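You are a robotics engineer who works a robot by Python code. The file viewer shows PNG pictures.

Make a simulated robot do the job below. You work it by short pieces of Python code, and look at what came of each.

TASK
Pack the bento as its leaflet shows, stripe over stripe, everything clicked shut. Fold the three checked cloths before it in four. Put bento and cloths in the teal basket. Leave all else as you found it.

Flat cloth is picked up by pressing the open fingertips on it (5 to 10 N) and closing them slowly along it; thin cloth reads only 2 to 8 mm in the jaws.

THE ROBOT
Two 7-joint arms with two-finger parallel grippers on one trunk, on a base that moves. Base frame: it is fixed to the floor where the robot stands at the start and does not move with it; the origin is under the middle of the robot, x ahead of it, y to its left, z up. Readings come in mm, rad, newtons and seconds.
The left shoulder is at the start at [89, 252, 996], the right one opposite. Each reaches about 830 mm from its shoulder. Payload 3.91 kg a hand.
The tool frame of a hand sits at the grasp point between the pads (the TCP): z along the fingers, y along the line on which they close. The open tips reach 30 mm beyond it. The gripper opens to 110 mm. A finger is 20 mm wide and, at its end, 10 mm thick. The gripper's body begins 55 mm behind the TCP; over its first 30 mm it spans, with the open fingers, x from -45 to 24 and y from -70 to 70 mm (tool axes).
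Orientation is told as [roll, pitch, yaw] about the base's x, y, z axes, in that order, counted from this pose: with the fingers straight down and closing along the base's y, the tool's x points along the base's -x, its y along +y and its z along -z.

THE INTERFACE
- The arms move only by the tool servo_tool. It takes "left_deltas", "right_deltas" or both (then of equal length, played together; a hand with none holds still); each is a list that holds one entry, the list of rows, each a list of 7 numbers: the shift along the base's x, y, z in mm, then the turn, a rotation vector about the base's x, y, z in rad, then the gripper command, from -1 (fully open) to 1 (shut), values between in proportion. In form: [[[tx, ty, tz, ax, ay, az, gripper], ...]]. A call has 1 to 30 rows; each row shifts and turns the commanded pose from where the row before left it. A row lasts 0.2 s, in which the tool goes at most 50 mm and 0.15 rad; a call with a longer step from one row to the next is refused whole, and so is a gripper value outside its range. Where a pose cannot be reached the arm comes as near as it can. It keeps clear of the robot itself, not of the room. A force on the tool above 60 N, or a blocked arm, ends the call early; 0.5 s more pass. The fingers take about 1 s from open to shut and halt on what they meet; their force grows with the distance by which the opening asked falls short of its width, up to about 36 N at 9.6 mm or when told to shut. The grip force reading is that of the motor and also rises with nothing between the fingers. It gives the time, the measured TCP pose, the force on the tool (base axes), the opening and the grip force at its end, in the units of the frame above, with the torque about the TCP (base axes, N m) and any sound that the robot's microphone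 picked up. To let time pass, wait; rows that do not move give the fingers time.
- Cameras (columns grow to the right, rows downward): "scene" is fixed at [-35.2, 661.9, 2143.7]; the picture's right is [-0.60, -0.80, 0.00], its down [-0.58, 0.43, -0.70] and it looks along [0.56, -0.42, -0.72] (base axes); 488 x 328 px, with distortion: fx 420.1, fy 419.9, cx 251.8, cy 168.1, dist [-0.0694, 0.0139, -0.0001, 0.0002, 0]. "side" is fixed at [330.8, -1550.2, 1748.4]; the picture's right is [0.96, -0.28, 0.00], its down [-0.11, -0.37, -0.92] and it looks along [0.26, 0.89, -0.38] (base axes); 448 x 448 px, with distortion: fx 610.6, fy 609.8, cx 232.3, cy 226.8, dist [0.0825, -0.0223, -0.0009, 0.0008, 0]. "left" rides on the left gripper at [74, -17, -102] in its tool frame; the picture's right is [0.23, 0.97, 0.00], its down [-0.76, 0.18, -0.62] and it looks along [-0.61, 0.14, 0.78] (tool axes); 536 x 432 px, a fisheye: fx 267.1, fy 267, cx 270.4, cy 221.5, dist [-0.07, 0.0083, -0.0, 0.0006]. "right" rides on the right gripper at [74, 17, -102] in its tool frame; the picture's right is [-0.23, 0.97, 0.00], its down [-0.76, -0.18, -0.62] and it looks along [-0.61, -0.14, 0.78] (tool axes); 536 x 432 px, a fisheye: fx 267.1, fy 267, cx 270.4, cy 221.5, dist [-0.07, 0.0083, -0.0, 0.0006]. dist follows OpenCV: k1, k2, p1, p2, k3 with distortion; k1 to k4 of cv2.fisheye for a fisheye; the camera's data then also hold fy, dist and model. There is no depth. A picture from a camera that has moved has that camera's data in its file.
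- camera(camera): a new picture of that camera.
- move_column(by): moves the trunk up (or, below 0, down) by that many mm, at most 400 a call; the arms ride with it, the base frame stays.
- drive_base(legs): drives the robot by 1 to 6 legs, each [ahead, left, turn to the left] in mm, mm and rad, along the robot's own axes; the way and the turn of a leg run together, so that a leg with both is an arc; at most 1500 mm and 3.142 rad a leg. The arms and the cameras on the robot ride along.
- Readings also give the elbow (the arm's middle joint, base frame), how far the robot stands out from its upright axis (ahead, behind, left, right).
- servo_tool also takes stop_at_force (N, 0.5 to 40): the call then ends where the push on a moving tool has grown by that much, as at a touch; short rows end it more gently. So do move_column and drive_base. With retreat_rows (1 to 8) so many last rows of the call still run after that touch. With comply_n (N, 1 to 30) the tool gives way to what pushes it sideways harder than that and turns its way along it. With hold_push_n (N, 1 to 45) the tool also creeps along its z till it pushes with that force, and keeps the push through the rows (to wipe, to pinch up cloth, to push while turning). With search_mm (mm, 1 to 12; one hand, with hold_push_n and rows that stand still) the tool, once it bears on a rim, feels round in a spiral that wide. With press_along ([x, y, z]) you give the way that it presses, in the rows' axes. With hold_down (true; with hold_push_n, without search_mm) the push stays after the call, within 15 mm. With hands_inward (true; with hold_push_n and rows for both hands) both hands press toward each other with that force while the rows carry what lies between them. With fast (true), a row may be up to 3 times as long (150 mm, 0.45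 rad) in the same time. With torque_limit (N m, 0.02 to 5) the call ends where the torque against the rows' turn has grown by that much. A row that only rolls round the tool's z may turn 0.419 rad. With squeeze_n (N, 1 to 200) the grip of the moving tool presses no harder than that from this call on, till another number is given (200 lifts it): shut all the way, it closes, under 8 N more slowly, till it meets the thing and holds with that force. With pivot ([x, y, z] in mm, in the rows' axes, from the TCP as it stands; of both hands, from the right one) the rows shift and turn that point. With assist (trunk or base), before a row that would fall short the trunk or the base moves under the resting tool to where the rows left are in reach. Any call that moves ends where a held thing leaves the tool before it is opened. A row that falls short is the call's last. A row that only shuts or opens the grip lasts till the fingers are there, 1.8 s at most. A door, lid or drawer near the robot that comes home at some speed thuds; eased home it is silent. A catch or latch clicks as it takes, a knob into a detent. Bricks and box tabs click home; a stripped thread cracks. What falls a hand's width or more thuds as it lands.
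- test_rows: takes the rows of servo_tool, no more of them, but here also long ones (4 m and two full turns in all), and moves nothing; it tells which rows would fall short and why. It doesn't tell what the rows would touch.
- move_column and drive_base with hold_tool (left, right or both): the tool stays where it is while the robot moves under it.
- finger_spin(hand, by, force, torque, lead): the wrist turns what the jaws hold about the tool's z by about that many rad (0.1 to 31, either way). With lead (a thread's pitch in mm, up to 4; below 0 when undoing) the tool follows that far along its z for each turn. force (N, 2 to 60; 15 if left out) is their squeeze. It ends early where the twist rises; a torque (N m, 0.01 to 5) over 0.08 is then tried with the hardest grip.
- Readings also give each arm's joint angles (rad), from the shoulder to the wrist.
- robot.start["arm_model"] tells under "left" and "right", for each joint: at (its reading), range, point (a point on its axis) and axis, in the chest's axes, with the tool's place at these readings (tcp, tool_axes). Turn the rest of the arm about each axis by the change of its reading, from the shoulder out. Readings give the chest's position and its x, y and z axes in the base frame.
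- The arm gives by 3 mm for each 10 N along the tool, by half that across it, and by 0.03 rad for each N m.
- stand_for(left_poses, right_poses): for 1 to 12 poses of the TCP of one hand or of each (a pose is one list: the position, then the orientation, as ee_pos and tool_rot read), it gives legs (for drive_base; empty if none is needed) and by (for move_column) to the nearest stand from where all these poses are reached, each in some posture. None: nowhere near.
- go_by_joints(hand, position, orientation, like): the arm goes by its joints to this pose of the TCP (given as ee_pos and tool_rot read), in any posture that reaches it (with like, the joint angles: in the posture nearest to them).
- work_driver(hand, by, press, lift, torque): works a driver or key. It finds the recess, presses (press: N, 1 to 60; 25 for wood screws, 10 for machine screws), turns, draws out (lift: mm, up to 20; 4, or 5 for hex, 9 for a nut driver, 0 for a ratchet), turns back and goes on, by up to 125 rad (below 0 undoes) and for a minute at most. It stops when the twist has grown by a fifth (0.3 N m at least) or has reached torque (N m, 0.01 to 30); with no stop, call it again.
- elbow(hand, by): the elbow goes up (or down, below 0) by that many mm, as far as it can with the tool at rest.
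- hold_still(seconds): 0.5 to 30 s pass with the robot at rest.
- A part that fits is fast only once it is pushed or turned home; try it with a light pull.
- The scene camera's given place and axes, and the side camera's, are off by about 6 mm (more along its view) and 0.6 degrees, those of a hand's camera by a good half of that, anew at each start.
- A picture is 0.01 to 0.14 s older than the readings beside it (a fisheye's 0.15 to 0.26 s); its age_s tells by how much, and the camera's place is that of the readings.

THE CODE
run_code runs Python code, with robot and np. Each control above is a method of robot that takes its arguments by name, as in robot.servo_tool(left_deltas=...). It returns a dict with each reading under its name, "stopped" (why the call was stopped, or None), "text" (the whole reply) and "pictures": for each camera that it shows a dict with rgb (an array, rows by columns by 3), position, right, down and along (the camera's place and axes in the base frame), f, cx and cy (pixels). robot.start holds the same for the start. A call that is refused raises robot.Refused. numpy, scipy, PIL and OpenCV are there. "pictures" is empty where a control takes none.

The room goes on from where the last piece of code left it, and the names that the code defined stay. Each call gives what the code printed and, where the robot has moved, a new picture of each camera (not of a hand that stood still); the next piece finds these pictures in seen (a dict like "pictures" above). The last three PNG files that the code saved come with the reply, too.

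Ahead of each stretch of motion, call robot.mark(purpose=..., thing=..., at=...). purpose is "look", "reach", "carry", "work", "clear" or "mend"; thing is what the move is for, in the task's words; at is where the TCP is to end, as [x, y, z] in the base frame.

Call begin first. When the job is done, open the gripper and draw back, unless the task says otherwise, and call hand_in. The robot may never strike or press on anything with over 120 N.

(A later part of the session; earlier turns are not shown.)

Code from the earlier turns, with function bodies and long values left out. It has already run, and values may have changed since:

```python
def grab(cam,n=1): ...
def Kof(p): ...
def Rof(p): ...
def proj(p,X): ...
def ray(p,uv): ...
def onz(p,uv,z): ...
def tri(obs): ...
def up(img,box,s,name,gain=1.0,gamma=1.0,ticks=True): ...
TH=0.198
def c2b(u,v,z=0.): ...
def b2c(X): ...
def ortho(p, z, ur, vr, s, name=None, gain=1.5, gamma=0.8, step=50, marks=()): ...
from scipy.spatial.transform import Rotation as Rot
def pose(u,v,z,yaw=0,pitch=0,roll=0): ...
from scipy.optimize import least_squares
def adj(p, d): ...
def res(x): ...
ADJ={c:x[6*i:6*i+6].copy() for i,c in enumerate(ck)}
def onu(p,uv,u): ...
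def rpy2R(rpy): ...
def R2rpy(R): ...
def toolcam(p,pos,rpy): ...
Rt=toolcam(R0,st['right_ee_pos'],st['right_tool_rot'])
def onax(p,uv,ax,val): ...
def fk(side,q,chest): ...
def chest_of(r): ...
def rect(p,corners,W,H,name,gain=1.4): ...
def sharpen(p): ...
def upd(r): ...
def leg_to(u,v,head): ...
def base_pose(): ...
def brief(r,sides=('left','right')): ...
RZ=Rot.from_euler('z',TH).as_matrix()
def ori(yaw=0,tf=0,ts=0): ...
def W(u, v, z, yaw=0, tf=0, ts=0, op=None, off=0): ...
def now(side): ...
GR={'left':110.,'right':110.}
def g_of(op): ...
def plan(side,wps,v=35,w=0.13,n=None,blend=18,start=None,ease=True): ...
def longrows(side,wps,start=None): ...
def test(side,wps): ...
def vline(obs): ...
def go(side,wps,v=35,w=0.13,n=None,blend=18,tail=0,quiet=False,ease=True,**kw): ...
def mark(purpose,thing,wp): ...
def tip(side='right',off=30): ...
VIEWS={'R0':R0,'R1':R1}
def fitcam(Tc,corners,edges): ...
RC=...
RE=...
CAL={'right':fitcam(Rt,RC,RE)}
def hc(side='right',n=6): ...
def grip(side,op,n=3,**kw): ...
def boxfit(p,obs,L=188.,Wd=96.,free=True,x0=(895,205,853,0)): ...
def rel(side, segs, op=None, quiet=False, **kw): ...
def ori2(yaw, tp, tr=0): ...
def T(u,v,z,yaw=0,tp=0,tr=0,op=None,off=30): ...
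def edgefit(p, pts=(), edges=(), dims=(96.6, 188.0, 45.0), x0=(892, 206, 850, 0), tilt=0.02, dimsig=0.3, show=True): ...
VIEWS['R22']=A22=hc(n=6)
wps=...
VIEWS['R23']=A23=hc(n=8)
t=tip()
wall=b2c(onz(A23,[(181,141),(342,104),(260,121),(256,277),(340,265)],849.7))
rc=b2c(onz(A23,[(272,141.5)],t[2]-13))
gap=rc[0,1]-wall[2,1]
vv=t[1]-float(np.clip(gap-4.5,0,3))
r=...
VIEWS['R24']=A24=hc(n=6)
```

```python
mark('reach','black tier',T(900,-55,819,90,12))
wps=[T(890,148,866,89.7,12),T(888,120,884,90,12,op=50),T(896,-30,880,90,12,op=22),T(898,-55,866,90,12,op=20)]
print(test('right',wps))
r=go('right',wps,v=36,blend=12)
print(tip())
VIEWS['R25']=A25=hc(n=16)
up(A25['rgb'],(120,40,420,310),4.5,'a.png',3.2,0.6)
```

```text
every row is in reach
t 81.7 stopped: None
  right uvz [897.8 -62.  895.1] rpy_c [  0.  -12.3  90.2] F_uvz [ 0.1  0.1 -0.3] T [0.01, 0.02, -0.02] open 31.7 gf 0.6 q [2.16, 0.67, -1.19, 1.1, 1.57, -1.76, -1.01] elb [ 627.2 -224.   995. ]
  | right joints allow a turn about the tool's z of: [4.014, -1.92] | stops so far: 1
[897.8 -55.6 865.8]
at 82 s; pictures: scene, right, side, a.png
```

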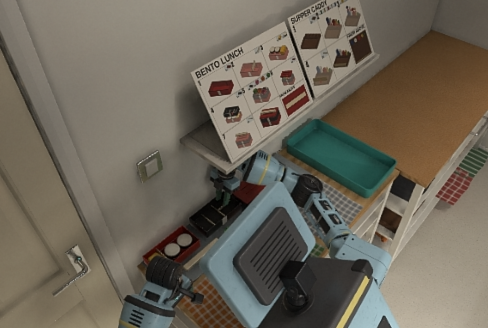

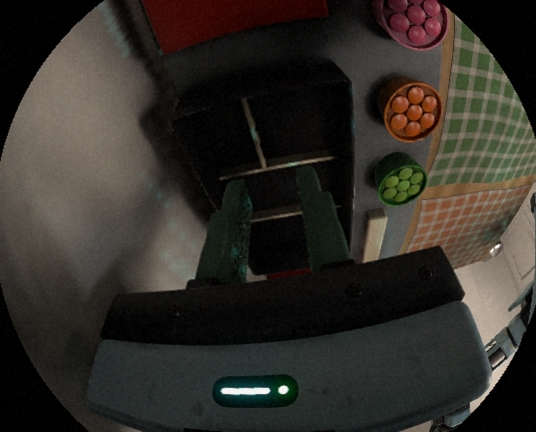

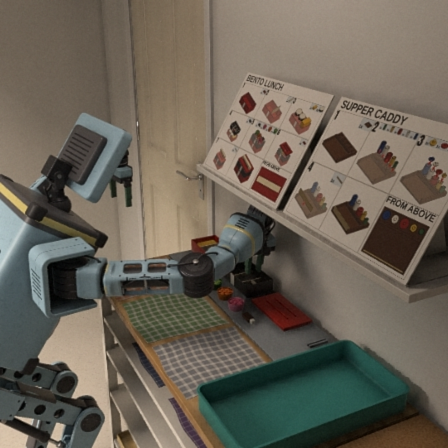

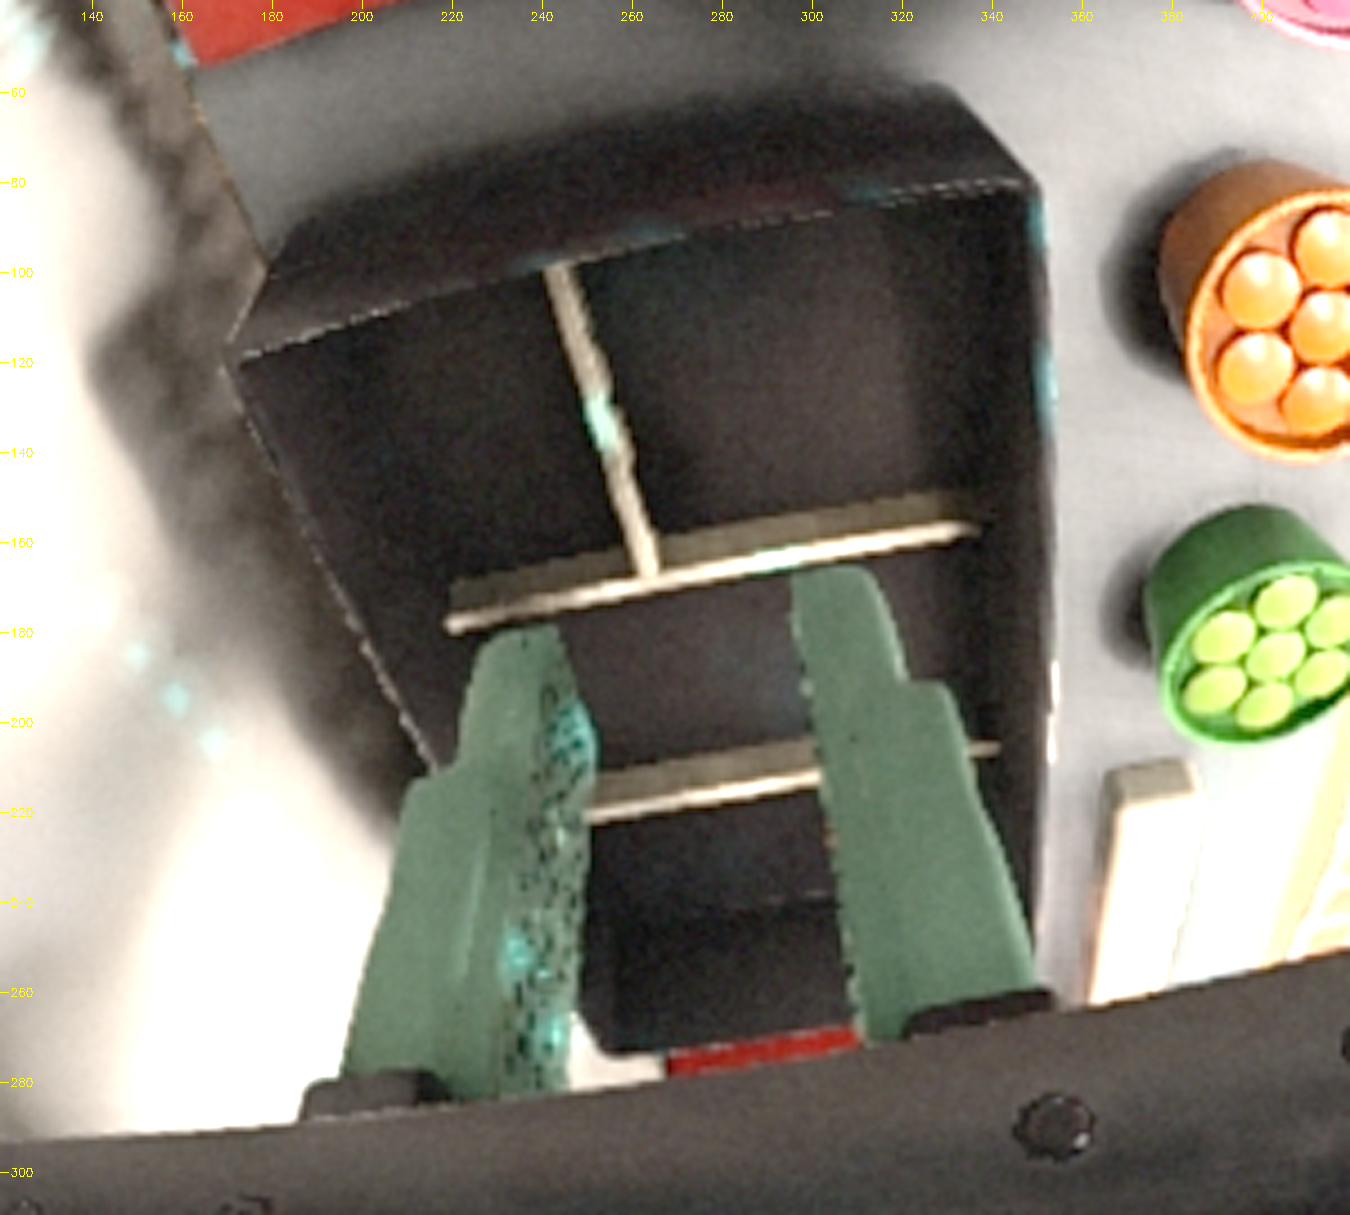

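```python
def unadj(p,d):
    R2=Rof(p); R=Rot.from_rotvec(d[:3]).as_matrix().T@R2; q=dict(p); q['right'],q['down'],q['along']=R; q['position']=np.array(p['position'])-np.array(d[3:6])@R; return q
BOXOBS={
'R4':[((-1,1,0),(367,60)),((1,1,0),(358.6,164.8)),((1,-1,0),(147,208.5)),((-1,-1,0),(79,144.8)),((-1,1,-1),(340.5,32)),((-1,-1,-1),(98.5,105))],
'R5':[((-1,1,0),(361.5,76)),((1,1,0),(354,179.5)),((1,-1,0),(140,224)),((-1,-1,0),(68.8,165)),((-1,1,-1),(334,41.5))],
'R14':[((-1,1,0),(370.7,97)),((1,1,0),(358.5,200.7)),((1,-1,0),(140.5,241.5)),((-1,-1,0),(66.8,183.5)),((-1,1,-1),(342.5,58))],
'R17':[((-1,1,0),(303,78)),((1,-1,0),(122,233.5)),((-1,-1,0),(64,162.5)),((-1,1,-1),(291,60))],
'R20':[((1,-1,0),(143.3,61.8)),((1,1,0),(243.3,250)),((-1,-1,0),(330,10.5))],
'R23':[((1,-1,0),(179,140)),((1,1,0),(255,277)),((-1,-1,0),(342,103.5)),((-1,-1,-1),(322,78.5)),((1,-1,-1),(194,107))],
'R24':[((1,-1,0),(164.7,201)),((-1,-1,0),(373.8,157.5)),((-1,-1,-1),(343.5,112.5)),((1,-1,-1),(182,147))]}
BOXEDG={'R20':[((-1,-1,0),(-1,1,0),(345.5,123)),((-1,-1,0),(-1,1,0),(348,180)),((-1,1,0),(1,1,0),(330,235.5)),((1,-1,0),(1,1,0),(205,186))],
'R23':[((-1,-1,0),(-1,1,0),(346,180)),((-1,1,0),(1,1,0),(338,264.5))]}
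RAW={k:unadj(VIEWS[k],CAL['right']) for k in BOXOBS}; vk=list(RAW)
def resB(x):
    cal=x[:6]; hw=x[6]; hw2=x[7]; B=x[8:17]; r=[]
    c=adj(Rt,cal)
    for (sx,y),uv in RC: r+=list((proj(c,[sx*hw,y,x[17]])[0]-uv)/0.7)
    for (sx,y),uv in RE:
        A_,B_=np.array([sx*hw2,y,0.]),np.array([sx*hw2,y,-40.]); o=c['position']; n=np.cross(A_-o,B_-o); n/=np.linalg.norm(n); r.append(n@ray(c,uv)[0]*267/0.7)
    def M(loc): return (Rot.from_euler('xyz',[B[4],B[5],B[3]]).apply(np.array(loc,float).reshape(-1,3)*np.array([B[6]/2,B[7]/2,B[8]]))+B[:3])@RZ.T
    for i,k in enumerate(vk):
        e=x[18+6*i:24+6*i]; p=adj(RAW[k],cal)
        Re=Rot.from_rotvec(e[:3]).as_matrix(); tcp=VIEWS[k]['tcp']
        p['position']=tcp+Re@(p['position']-tcp)+e[3:]
        for a in('right','down','along'): p[a]=Re@p[a]
        for l,uv in BOXOBS[k]: r+=list((proj(p,M(l))[0]-uv)/0.8)
        for a,b,uv in BOXEDG.get(k,[]):
            A_,B_=M([a,b]); o=p['position']; n=np.cross(A_-o,B_-o); n/=np.linalg.norm(n); r.append(n@ray(p,uv)[0]*267/0.7)
        r+=list(e[:3]/0.004)+list(e[3:]/0.9)
    r+=list(cal[:3]/0.005)+list(cal[3:]/np.array([3,3,5]))+[(hw-10)/1.5,(hw2-10)/0.5,(x[17]-30)/0.7,(B[7]-188)/1.0,B[4]/0.012,B[5]/0.012]
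    return np.array(r)
x0=np.r_[CAL['right'],9.4,10,892,207,850,0,0,0,96.5,188,45,30,np.zeros(6*len(vk))]
sB=least_squares(resB,x0,x_scale=np.r_[[.005]*3,[2]*5,1,1,1,.005,.005,.005,1,1,1,1,np.tile([.004]*3+[1]*3,len(vk))])
xb=sB.x; print('cost',sB.cost,len(sB.fun)); print('cal',np.degrees(xb[:3]).round(2).tolist(),xb[3:6],'cam at',adj(Rt,xb[:6])['position'],'hw',xb[6:8],xb[17])
print('box',xb[8:11],np.degrees(xb[11:14]).round(2).tolist(),xb[14:17])
for i,k in enumerate(vk): print(k,np.degrees(RZ.T@xb[18+6*i:21+6*i]).round(2).tolist(),RZ.T@xb[21+6*i:24+6*i])
```

```text
cost 67.59286560424275 145
cal [0.26, -0.31, 0.09] [-1.5 -3.3 -1.8] cam at [  77.7   16.2 -100.9] hw [9.4 9.4] 29.15517429661527
box [890.  209.3 851.3] [-0.8, -0.87, -0.31] [ 95.7 184.4  44.1]
R4 [-0.03, 0.08, -0.07] [-1.3 -0.4 -1.1]
R5 [0.04, -0.03, 0.13] [-0.4  1.2  0.1]
R14 [0.02, 0.04, 0.08] [-0.4  1.  -1.1]
R17 [0.1, -0.16, 0.24] [ 1.3  0.8 -0. ]
R20 [0.29, -0.04, -0.37] [ 0.7 -2.3 -0. ]
R23 [0.11, 0.08, 0.01] [-0.5  0.2  1. ]
R24 [-0.19, 0.1, 0.03] [ 0.5 -0.5  1.1]
at 82 s; pictures: none, as the robot has not moved
```

```python
def resB2(x):
    r=resB(x); r[-3]=(x[15]-186)/6; return r
sB=least_squares(resB2,xb,x_scale=np.r_[[.005]*3,[2]*5,1,1,1,.005,.005,.005,1,1,1,1,np.tile([.004]*3+[1]*3,len(vk))])
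xb=sB.x; print('cost',sB.cost,len(sB.fun)); print('cal',np.degrees(xb[:3]).round(2).tolist(),xb[3:6],'cam at',adj(Rt,xb[:6])['position'],'hw',xb[6:8],xb[17])
print('box',xb[8:11],np.degrees(xb[11:14]).round(2).tolist(),xb[14:17])
j=21; print(sB.fun[:21])
for i,k in enumerate(vk):
    n=2*len(BOXOBS[k])+len(BOXEDG.get(k,[])); print(k,np.degrees(RZ.T@xb[18+6*i:21+6*i]).round(2).tolist(),RZ.T@xb[21+6*i:24+6*i],sB.fun[j:j+n]); j+=n+6
```

```text
cost 57.75510259795375 145
cal [0.36, -0.32, 0.09] [-1.5 -3.9 -1.1] cam at [  77.7   16.2 -100. ] hw [9.4 9.4] 29.53753198243992
box [889.7 209.1 851.8] [-0.76, -0.78, -0.33] [ 94.9 182.5  43.6]
[-0.1  0.3 -0.3 -2.7 -0.2 -1.5  0.6  1.  -2.   1.6  0.3 -0.2  1.   1.5 -0.2 -0.1 -1.4  0.3 -0.3  1.1  0.8]
R4 [-0.03, 0.07, -0.08] [-1.1 -0.8 -1.2] [-0.6  0.3 -0.5 -0.3 -0.3  0.5  0.1 -0.4  0.3 -0.8  0.1 -0.5]
R5 [0.04, -0.04, 0.12] [-0.2  0.7  0. ] [-0.5 -0.7 -0.8  0.6  0.7  0.4  0.2  0.2  1.2 -0.5]
R14 [0.03, 0.03, 0.07] [-0.1  0.5 -1. ] [ 0.2  0.2 -0.7 -0.2  0.6  0.5  0.4 -0.5 -0.  -0.7]
R17 [0.08, -0.16, 0.27] [ 1.4  0.1 -0.3] [-1.1  0.3  0.8  0.9  0.9 -0.3  0.7 -0.2]
R20 [0.27, -0.02, -0.36] [ 0.4 -1.9 -0.1] [-0.2 -2.  -0.1  1.8  0.4 -0.4 -1.2 -1.3  1.2  1.5]
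R23 [0.1, 0.09, 0.02] [-0.7  1.   1. ] [ 0.8 -0.5  1.5  1.  -0.5  1.1  2.3 -0.7 -1.7  0.1 -1.4 -0. ]
R24 [-0.18, 0.1, 0.04] [0.3 0.4 1.5] [ 0.1  0.3 -1.1  1.4  1.8 -1.9 -0.6  0.3]
at 82 s; pictures: none, as the robot has not moved
```

```python
old=CAL['right'].copy(); CAL['right']=xb[:6].copy()
for k in list(VIEWS):
    if k in('R0','R1','R2'): VIEWS[k]=adj(VIEWS[k],CAL['right'])
    else: VIEWS[k]=adj(unadj(VIEWS[k],old),CAL['right'])
A25=VIEWS['R25']; DIM=(95.2,183.2,44.)
bk,M=edgefit(A25,[((1,-1,0),(168,119)),((-1,-1,0),(350.5,78)),((1,1,0),(253.5,274.5))],[((-1,-1,0),(-1,1,0),(354.5,190)),((1,-1,0),(1,1,0),(214,207)),((-1,1,0),(1,1,0),(305,268.3))],dims=DIM,x0=(895,-17,855,0),tilt=0.012)
for z in (826,829,832):
    print(z,'long',b2c(onz(A25,[(243.5,98.5),(264,167)],z))[:,:2].tolist(),'cross',b2c(onz(A25,[(218.5,178.8),(337,156.8),(341.5,205.5)],z))[:,:2].round(1).tolist())
for z in (812,815,818): print(z,'cross foot',b2c(onz(A25,[(219.5,168.3),(331,148)],z))[:,:2].round(1).tolist())
```

```text
box [894.3 -19.1 853. ] yaw,rx,ry [-0.31, -1.12, 0.23] [ 95.4 183.1] res [-0.8 -1.   0.7  0.5  1.7  1.4 -1.9  0.7 -0.2]
826 long [[904.4950207412534, -96.90319693186508], [905.1205071749102, -39.92752911046341]] cross [[940.8, -38.2], [851.4, -37.2], [849.3, 17.9]]
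829 long [[904.041937092762, -98.16738476127244], [904.6549314829815, -42.3296193450916]] cross [[939.6, -40.6], [852.0, -39.6], [850.0, 14.3]]
832 long [[903.5888534442705, -99.4315725906798], [904.1893557910529, -44.73170957971982]] cross [[938.5, -43.1], [852.6, -42.1], [850.6, 10.7]]
812 cross foot [[941.7, -37.2], [852.8, -35.4]]
815 cross foot [[940.6, -39.5], [853.3, -37.7]]
818 cross foot [[939.5, -41.7], [853.9, -40.0]]
at 82 s; pictures: none, as the robot has not moved
```

```python
r=go('right',[T(904.3,-54.5,848,89.8,12,op=16),T(904.5,-54.5,832,89.8,12,op=16)],v=11,blend=4)
r=rel('right',[(0,0,-12,3),(0,0,-10,5)],stop_at_force=3)
VIEWS['R26']=A26=hc(n=16)
up(A26['rgb'],(120,80,420,320),4.5,'a.png',3.2,0.6)
```

```text
t 83.4 stopped: None
  right uvz [904.5 -60.4 862. ] rpy_c [ -0.1 -11.7  90. ] F_uvz [-0.1  0.1  0.1] T [-0.01, 0.0, 0.0] open 16.9 gf 0.0 q [2.11, 0.66, -1.2, 1.09, 1.53, -1.71, -1.02] elb [ 629.  -221.   980.1]
  | right joints allow a turn about the tool's z of: [4.014, -1.92] | stops so far: 1
t 85.2 stopped: stopped in row 7 (right hand): the force on the tool changed by as much as was asked; the commanded pose now lies on the row's line, as far along as the tool got
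  right uvz [904.5 -60.1 847.4] rpy_c [ -0.1 -11.7  90. ] F_uvz [-0.1 -0.3  0.2] T [-0.01, -0.01, 0.0] open 16.9 gf 0.1 q [2.08, 0.66, -1.2, 1.09, 1.52, -1.69, -1.02] elb [ 627.6 -221.7  972.2]
  | right joints allow a turn about the tool's z of: [4.014, -1.92] | stops so far: 1 | stopped in row 7 (right hand): the force on the tool changed by as much as was asked; the commanded pose now lies on the row's line, as far along as the tool got
  tip [904.6 -54.  818. ]
at 85 s; pictures: scene, right, side, a.png
```

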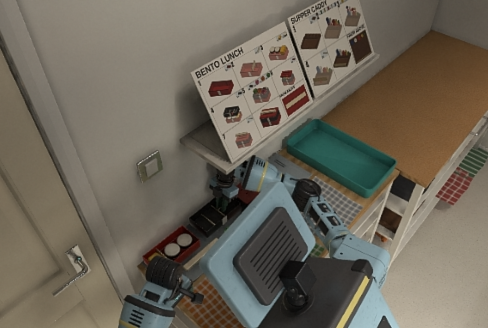

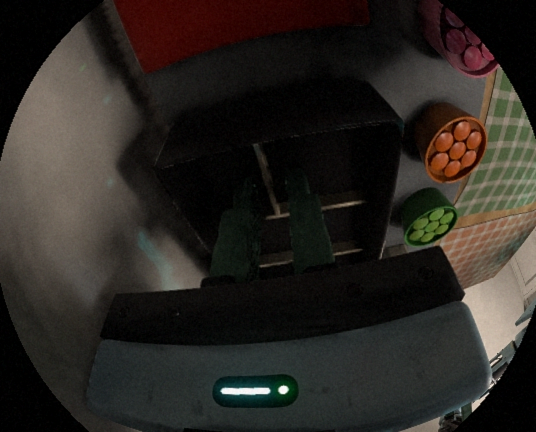

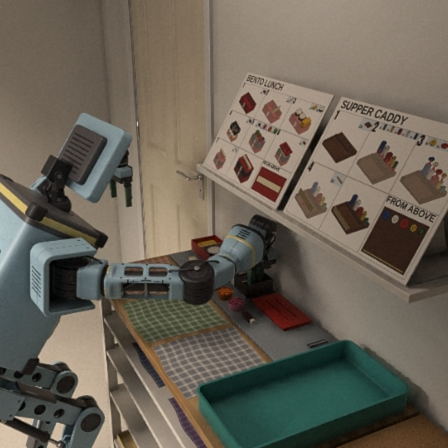

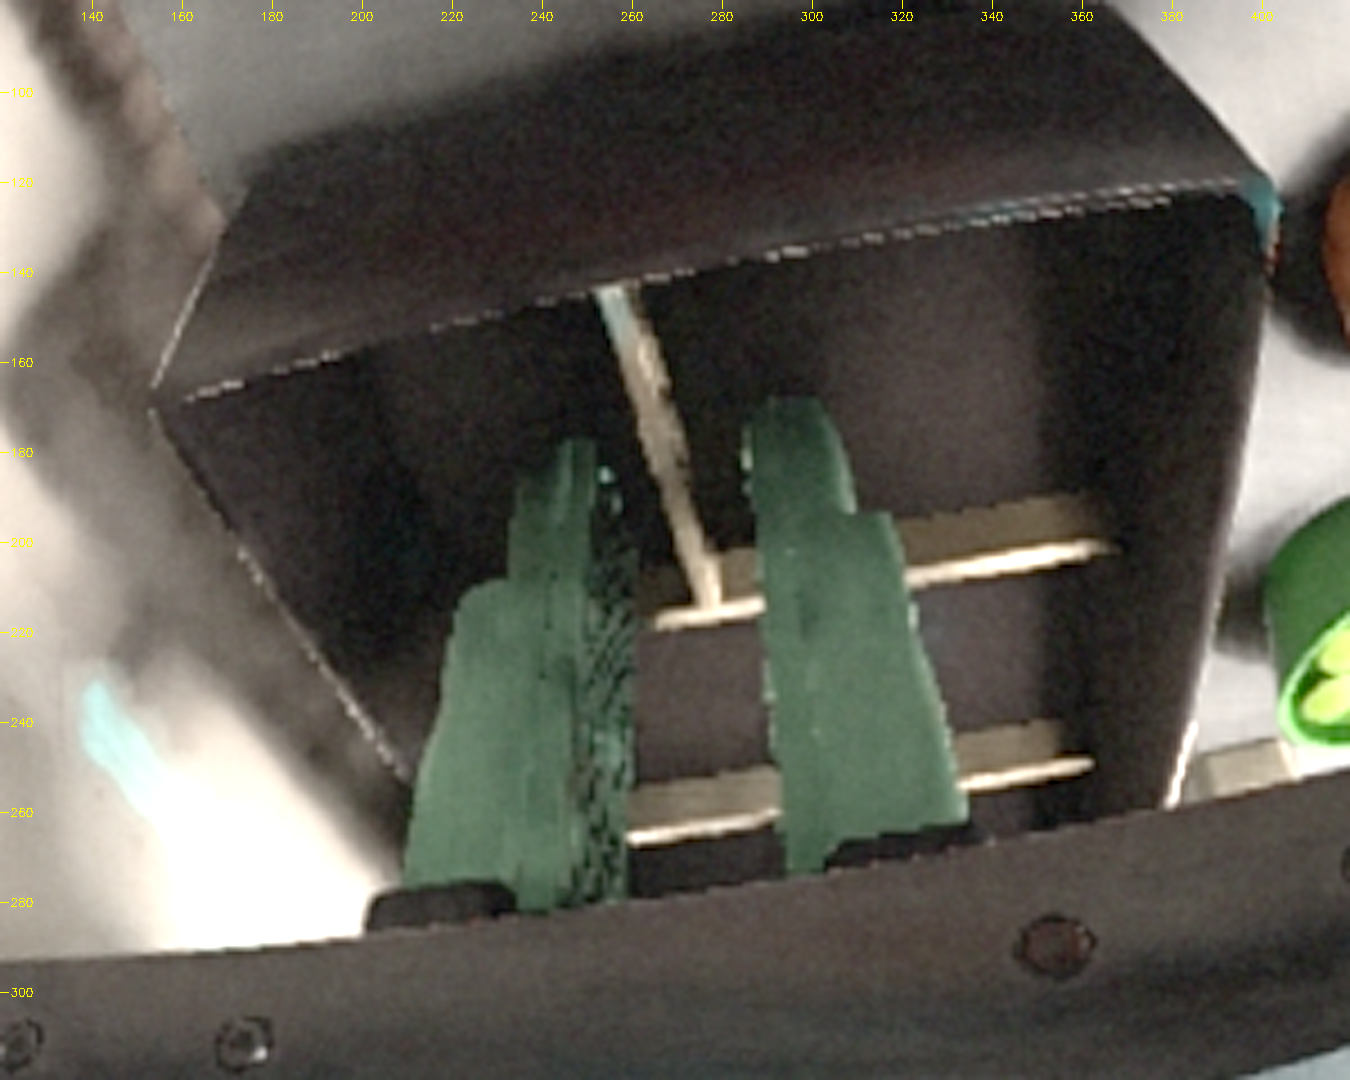

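```python
r=rel('right',[(0,0,0.7,1)],op=0,squeeze_n=200)
r=rel('right',[(0,0,0,2)])
G_blk=now('right'); print(tip())
VIEWS['R27']=A27=hc(n=16)
mark('carry','black tier',T(881,243,858,-90,12))
if r['right_opening']>0.8:
    r=rel('right',[(-2,0,8,1),(-6,0,32,2)])
VIEWS['R28']=A28=hc(n=16)
up(A28['rgb'],(120,50,420,320),4.5,'a.png',3.2,0.6)
```

```text
t 85.8 stopped: None
  right uvz [904.6 -60.  847.4] rpy_c [ -0.1 -11.7  90. ] F_uvz [0.2 0.1 0. ] T [-0.01, 0.0, -0.03] open 2.1 gf 36.0 q [2.08, 0.66, -1.2, 1.09, 1.52, -1.69, -1.02] elb [ 627.6 -221.7  972.2]
  | right joints allow a turn about the tool's z of: [4.014, -1.92] | stops so far: 1
  tip [904.6 -53.9 818. ]
t 86.3 stopped: None
  right uvz [904.6 -60.  847.4] rpy_c [ -0.1 -11.7  90. ] F_uvz [0.3 0.  0. ] T [0.02, 0.02, -0.04] open 2.1 gf 35.9 q [2.08, 0.66, -1.2, 1.09, 1.52, -1.69, -1.02] elb [ 627.6 -221.7  972.2]
  | right joints allow a turn about the tool's z of: [4.014, -1.92] | stops so far: 1
  tip [904.6 -53.9 818. ]
[904.6 -53.9 818. ]
t 87.5 stopped: None
  right uvz [896.6 -60.7 887.7] rpy_c [  0.1 -12.   89.9] F_uvz [ 0.1  0.1 -1.2] T [-0.05, -0.02, 0.01] open 2.1 gf 35.9 q [2.13, 0.67, -1.16, 1.12, 1.54, -1.76, -0.99] elb [ 627.  -224.7  987.7]
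  | right joints allow a turn about the tool's z of: [4.014, -1.92] | stops so far: 1
  tip [896.5 -54.4 858.4]
at 87 s; pictures: scene, right, side, a.png
```

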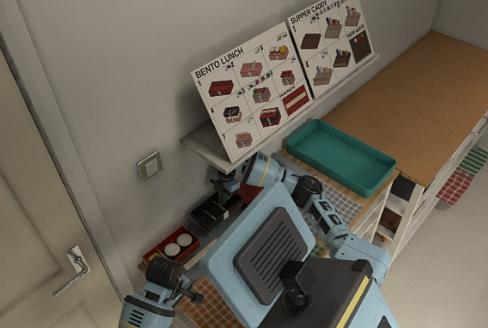

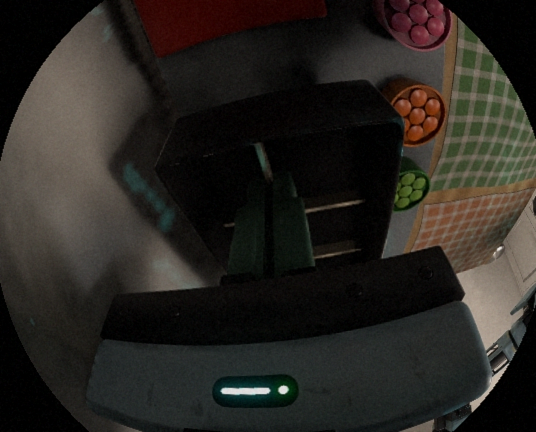

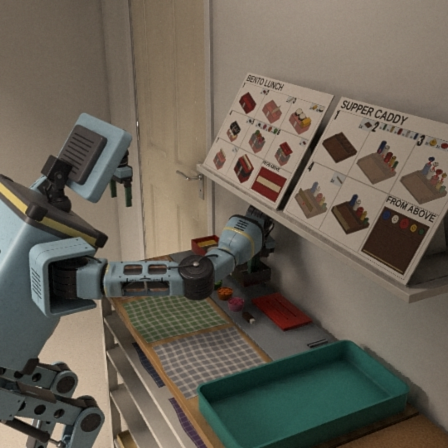

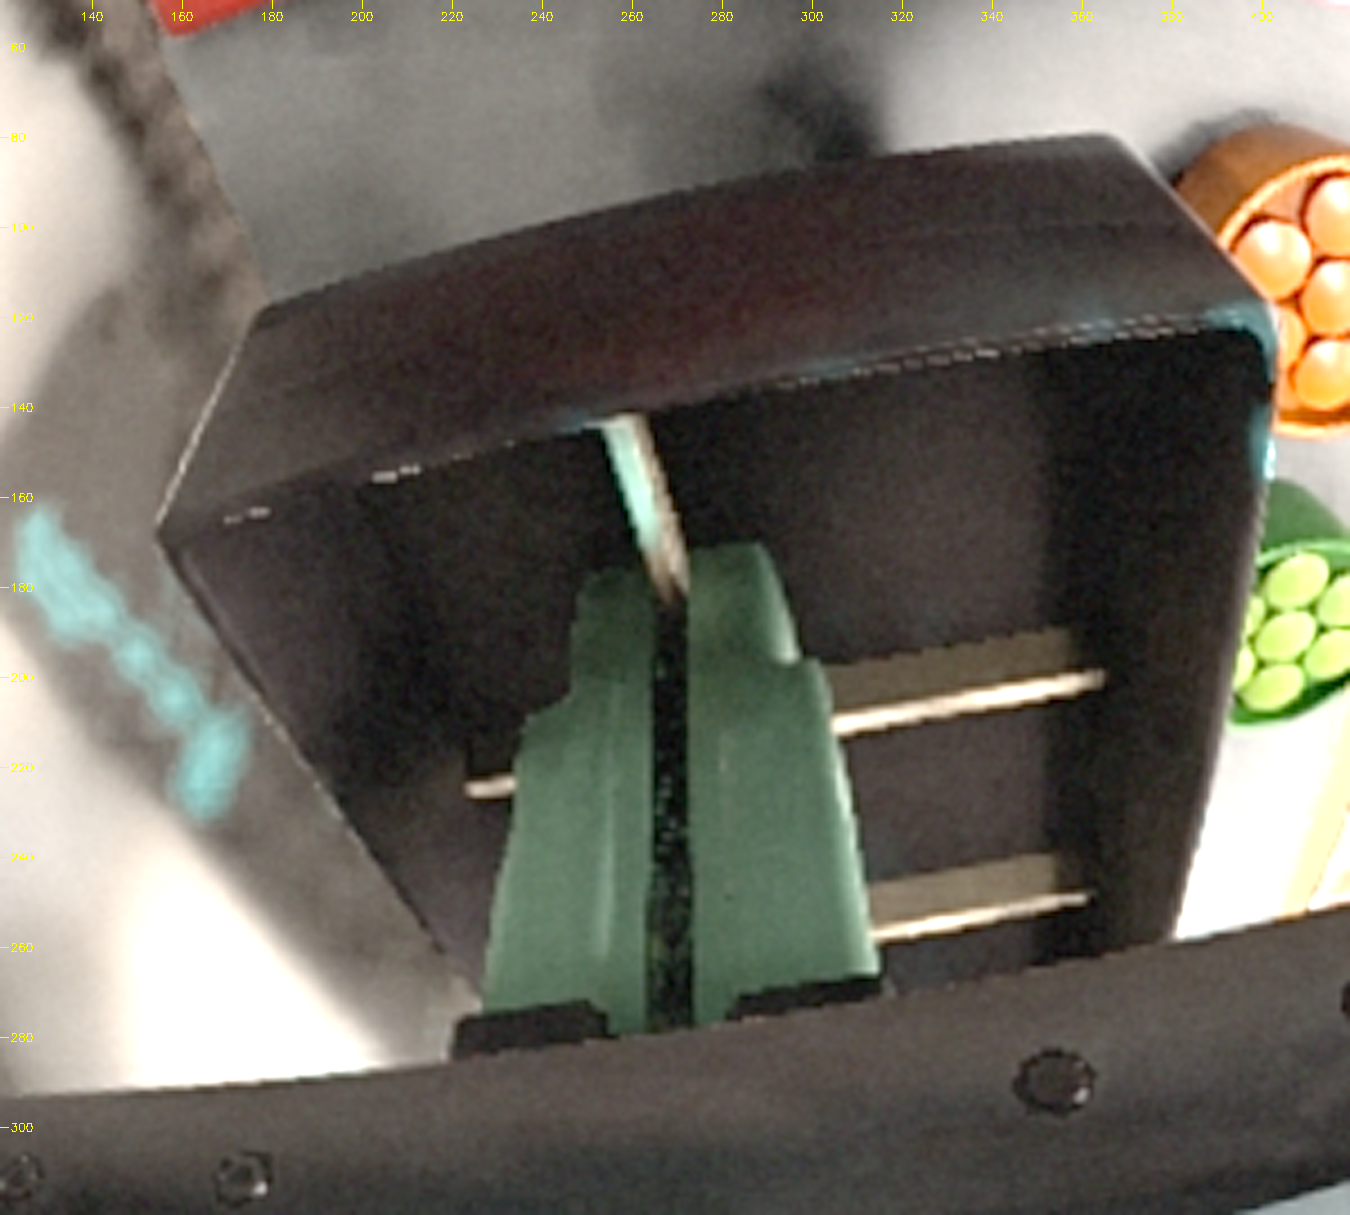

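```python
wps=[T(850,-45,882,86,12),T(760,-10,888,55,12),T(730,30,888,0,12),T(740,80,888,-55,12),T(770,115,888,-90,12)]
print(test('right',wps))
r=go('right',wps,v=36,w=0.135,blend=20)
if not r['stopped']:
    b=b2c(list(base_pose()[:2])+[0]); lg=leg_to(b[0]-4,b[1]+125,base_pose()[2]-TH); print(lg)
    r=upd(robot.drive_base(legs=[lg])); brief(r); print(b2c(list(base_pose()[:2])+[0]),base_pose()[2]-TH, tip())
VIEWS['R29']=A29=hc(n=12)
up(A29['rgb'],(100,20,536,320),3.2,'a.png',2.6,0.7)
```

```text
every row is in reach
t 93.1 stopped: None
  right uvz [769.5 121.6 917.6] rpy_c [ -0.1 -12.  -90.1] F_uvz [-3.3 -2.3  8.6] T [0.58, -0.56, 0.06] open 2.1 gf 36.3 q [2.52, 0.34, -1.7, 1.48, 1.8, -1.78, 2.81] elb [ 643.8 -121.  1092. ]
  | right joints allow a turn about the tool's z of: [0.175, -5.76] | stops so far: 1
[11.989068395952366, 124.48800038155152, 0.0]
t 95.1 stopped: None
  left uvz [ 615.4  518.6 1041. ] rpy_c [-0.4 -0.4  7.3] F_uvz [-0.3  0.2 -0.1] T [-0.03, -0.04, 0.0] open 110.0 gf 0.1 q [2.5, 0.68, -1.19, 1.88, -1.14, 2.01, -1.79] elb [ 496.3  765.2 1087.1]
  right uvz [766.7 244.3 917.4] rpy_c [ -0.1 -11.9 -90. ] F_uvz [-3.1 -2.   8.3] T [0.55, -0.53, 0.05] open 2.1 gf 36.1 q [2.52, 0.35, -1.7, 1.48, 1.8, -1.78, 2.81] elb [ 641.9    1.9 1092.1]
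  | stops so far: 1
[204. 283.   0.] 0.133 [766.7 238.1 888. ]
at 95 s; pictures: scene, right, left, side, a.png
```

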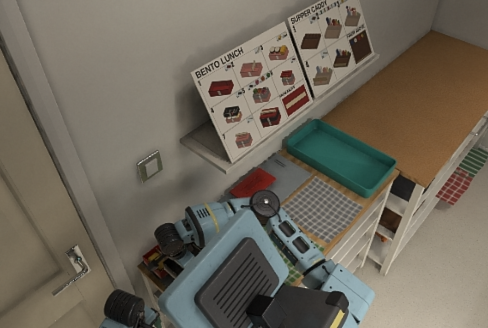

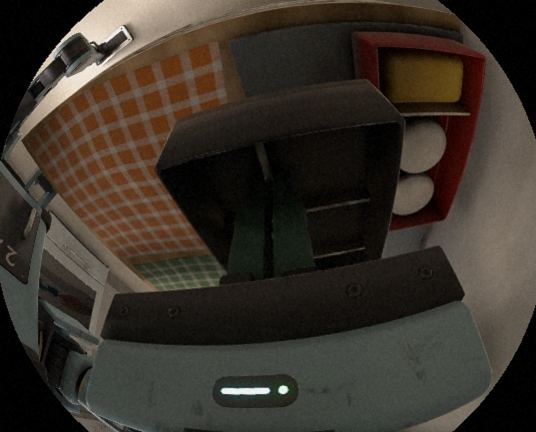

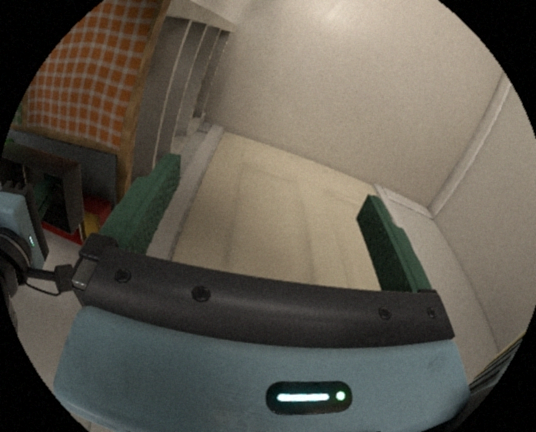

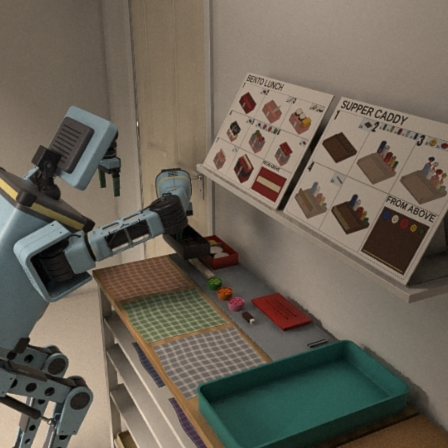

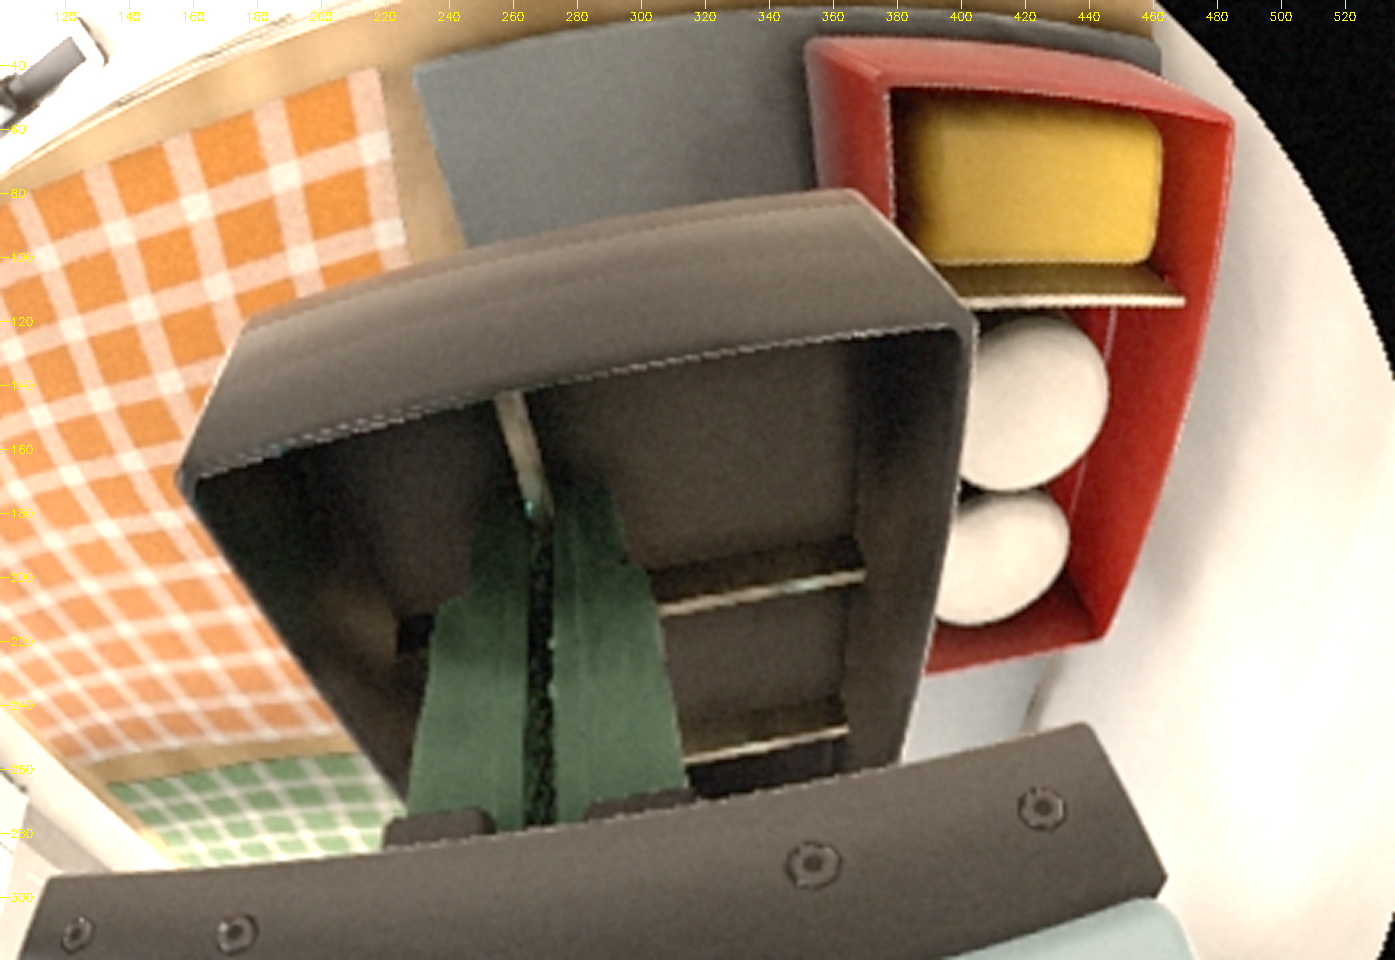

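```python
up(A29['rgb'],(340,20,500,135),8,'a.png',2.6,0.7)
up(A29['rgb'],(350,130,490,270),8,'b.png',2.6,0.7)
up(A29['rgb'],(140,90,260,280),6,'c.png',2.6,0.7)
```

```text
at 95 s; pictures: a.png, b.png, c.png
```

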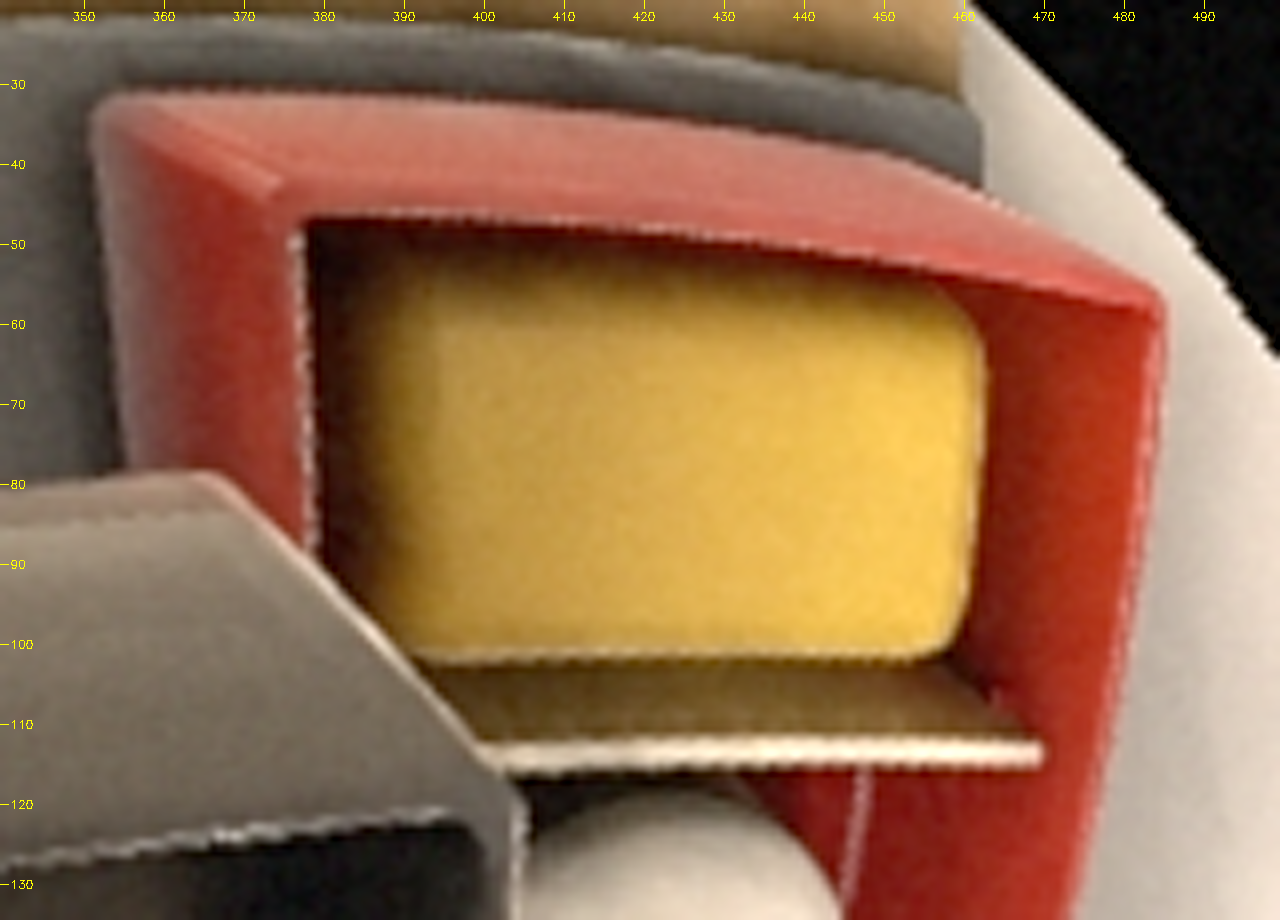

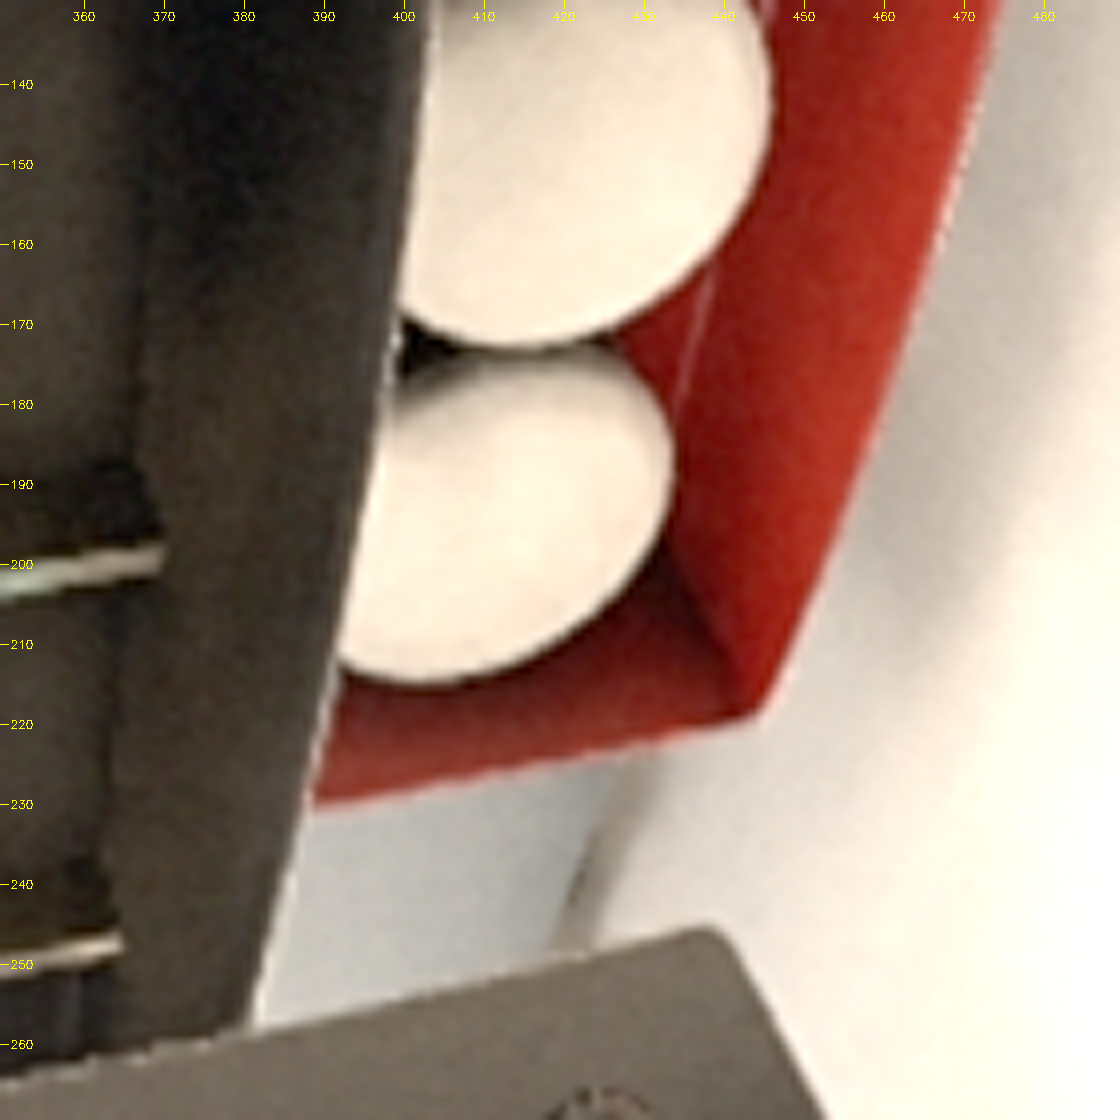

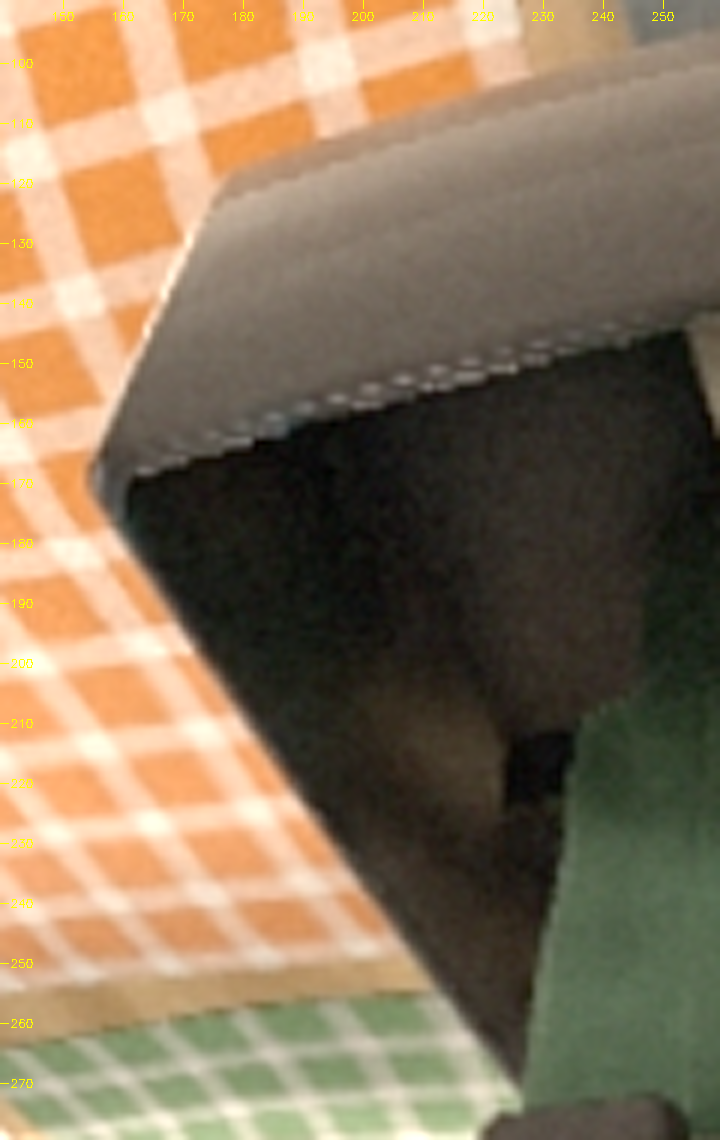

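```python
ai,bi=0.954,0.976
def Eb(b,z,*uvs): return [((-1,b,z),(1,b,z),uv) for uv in uvs]
def Ea(a,z,*uvs): return [((a,-1,z),(a,1,z),uv) for uv in uvs]
def Ev(a,b,*uvs): return [((a,b,0),(a,b,-44),uv) for uv in uvs]
EK=Eb(bi,0,(200,157.7),(340,127.8),(390,122))+Ea(-1,0,(172,198),(212,255))+Ea(1,0,(403.7,140),(381.7,256))+Eb(1,-44,(200,110.3),(350,79))+Ev(-.985,.99,(164,143))+Ev(.985,.99,(385,95))
kx,MK=edgefit(A29,[],EK,dims=DIM,x0=(777,205,923,0),tilt=0.012)
ER=Eb(bi,0,(385,46.7),(440,51),(475,57))+Ea(-ai,0,(378,55),(379.3,85))+Ea(1,0,(485,70),(470,150),(448,212))+Eb(-1,0,(395,229.7),(435,221))+Eb(1,-44,(380,31.3),(440,37))+Ea(-1,-44,(353,60))
rx,MR=edgefit(A29,[],ER,dims=DIM,x0=(890,207,852,0),tilt=0.012)
print(tip(), 'shift',rx[:3]-kx[:3]+[0,0,44])
```

```text
box [778.6 201.9 924.1] yaw,rx,ry [-0.22, -0.99, 0.74] [ 95.6 183.2] res [ 0.2 -0.5 -0.3  0.1  1.8 -0.4 -2.5  4.6  3.  -3.7  4.1]
box [888.7 213.1 855.5] yaw,rx,ry [-0.4, -0.1, -0.17] [ 95.3 183.1] res [-0.6  0.1  0.4  0.1 -0.  -0.2  0.9  0.2 -0.  -0.6  0.1  0.4 -0.5]
[766.7 238.1 888. ] shift [110.1  11.1 -24.6]
at 95 s; pictures: none, as the robot has not moved
```

```python
for H in (42,44,46,48,50,52):
    EK=Eb(bi,0,(200,157.7),(340,127.8),(390,122))+Ea(-1,0,(172,198),(212,255))+Ea(1,0,(403.7,140),(381.7,256))+Eb(1,-H,(200,110.3),(350,79))+Ev(-.985,.99,(164,143))+Ev(.985,.99,(385,95))
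    print(H,end=' '); kx,MK=edgefit(A29,[],EK,dims=DIM,x0=(777,205,923,0),tilt=0.012)
up(A29['rgb'],(150,65,420,185),5,'a.png',3.0,1.0)
Ln=grab('left',16); up(Ln['rgb'],(0,130,130,270),8,'b.png',3.0,0.7)
Dn=adj(grab('side',20),ADJ['D']); up(Dn['rgb'],(155,205,245,280),13,'c.png',2.4,0.7)
```

```text
42 box [778.6 202.1 923.6] yaw,rx,ry [-0.14, -0.49, 0.64] [ 95.5 183.2] res [ 0.2 -0.4 -0.1  0.3  1.1 -0.5 -1.9  3.5  2.2 -2.8  3.3]
44 box [778.6 201.9 924.1] yaw,rx,ry [-0.22, -0.99, 0.74] [ 95.6 183.2] res [ 0.2 -0.5 -0.3  0.1  1.8 -0.4 -2.5  4.6  3.  -3.7  4.1]
46 box [778.5 201.8 924.6] yaw,rx,ry [-0.31, -1.5, 0.82] [ 95.7 183.2] res [ 0.2 -0.6 -0.4 -0.1  2.4 -0.2 -3.1  5.5  3.8 -4.5  4.9]
48 box [778.5 201.6 925.1] yaw,rx,ry [-0.38, -1.99, 0.89] [ 95.8 183.2] res [ 0.3 -0.6 -0.5 -0.4  3.1 -0.1 -3.7  6.4  4.5 -5.2  5.7]
50 box [778.5 201.5 925.6] yaw,rx,ry [-0.45, -2.48, 0.94] [ 95.8 183.2] res [ 0.4 -0.6 -0.5 -0.6  3.7  0.  -4.3  7.2  5.1 -5.9  6.4]
52 box [778.5 201.4 926.1] yaw,rx,ry [-0.52, -2.95, 0.99] [ 95.9 183.2] res [ 0.6 -0.6 -0.5 -0.8  4.2  0.2 -4.9  7.9  5.6 -6.5  7.1]
at 95 s; pictures: a.png, b.png, c.png
```

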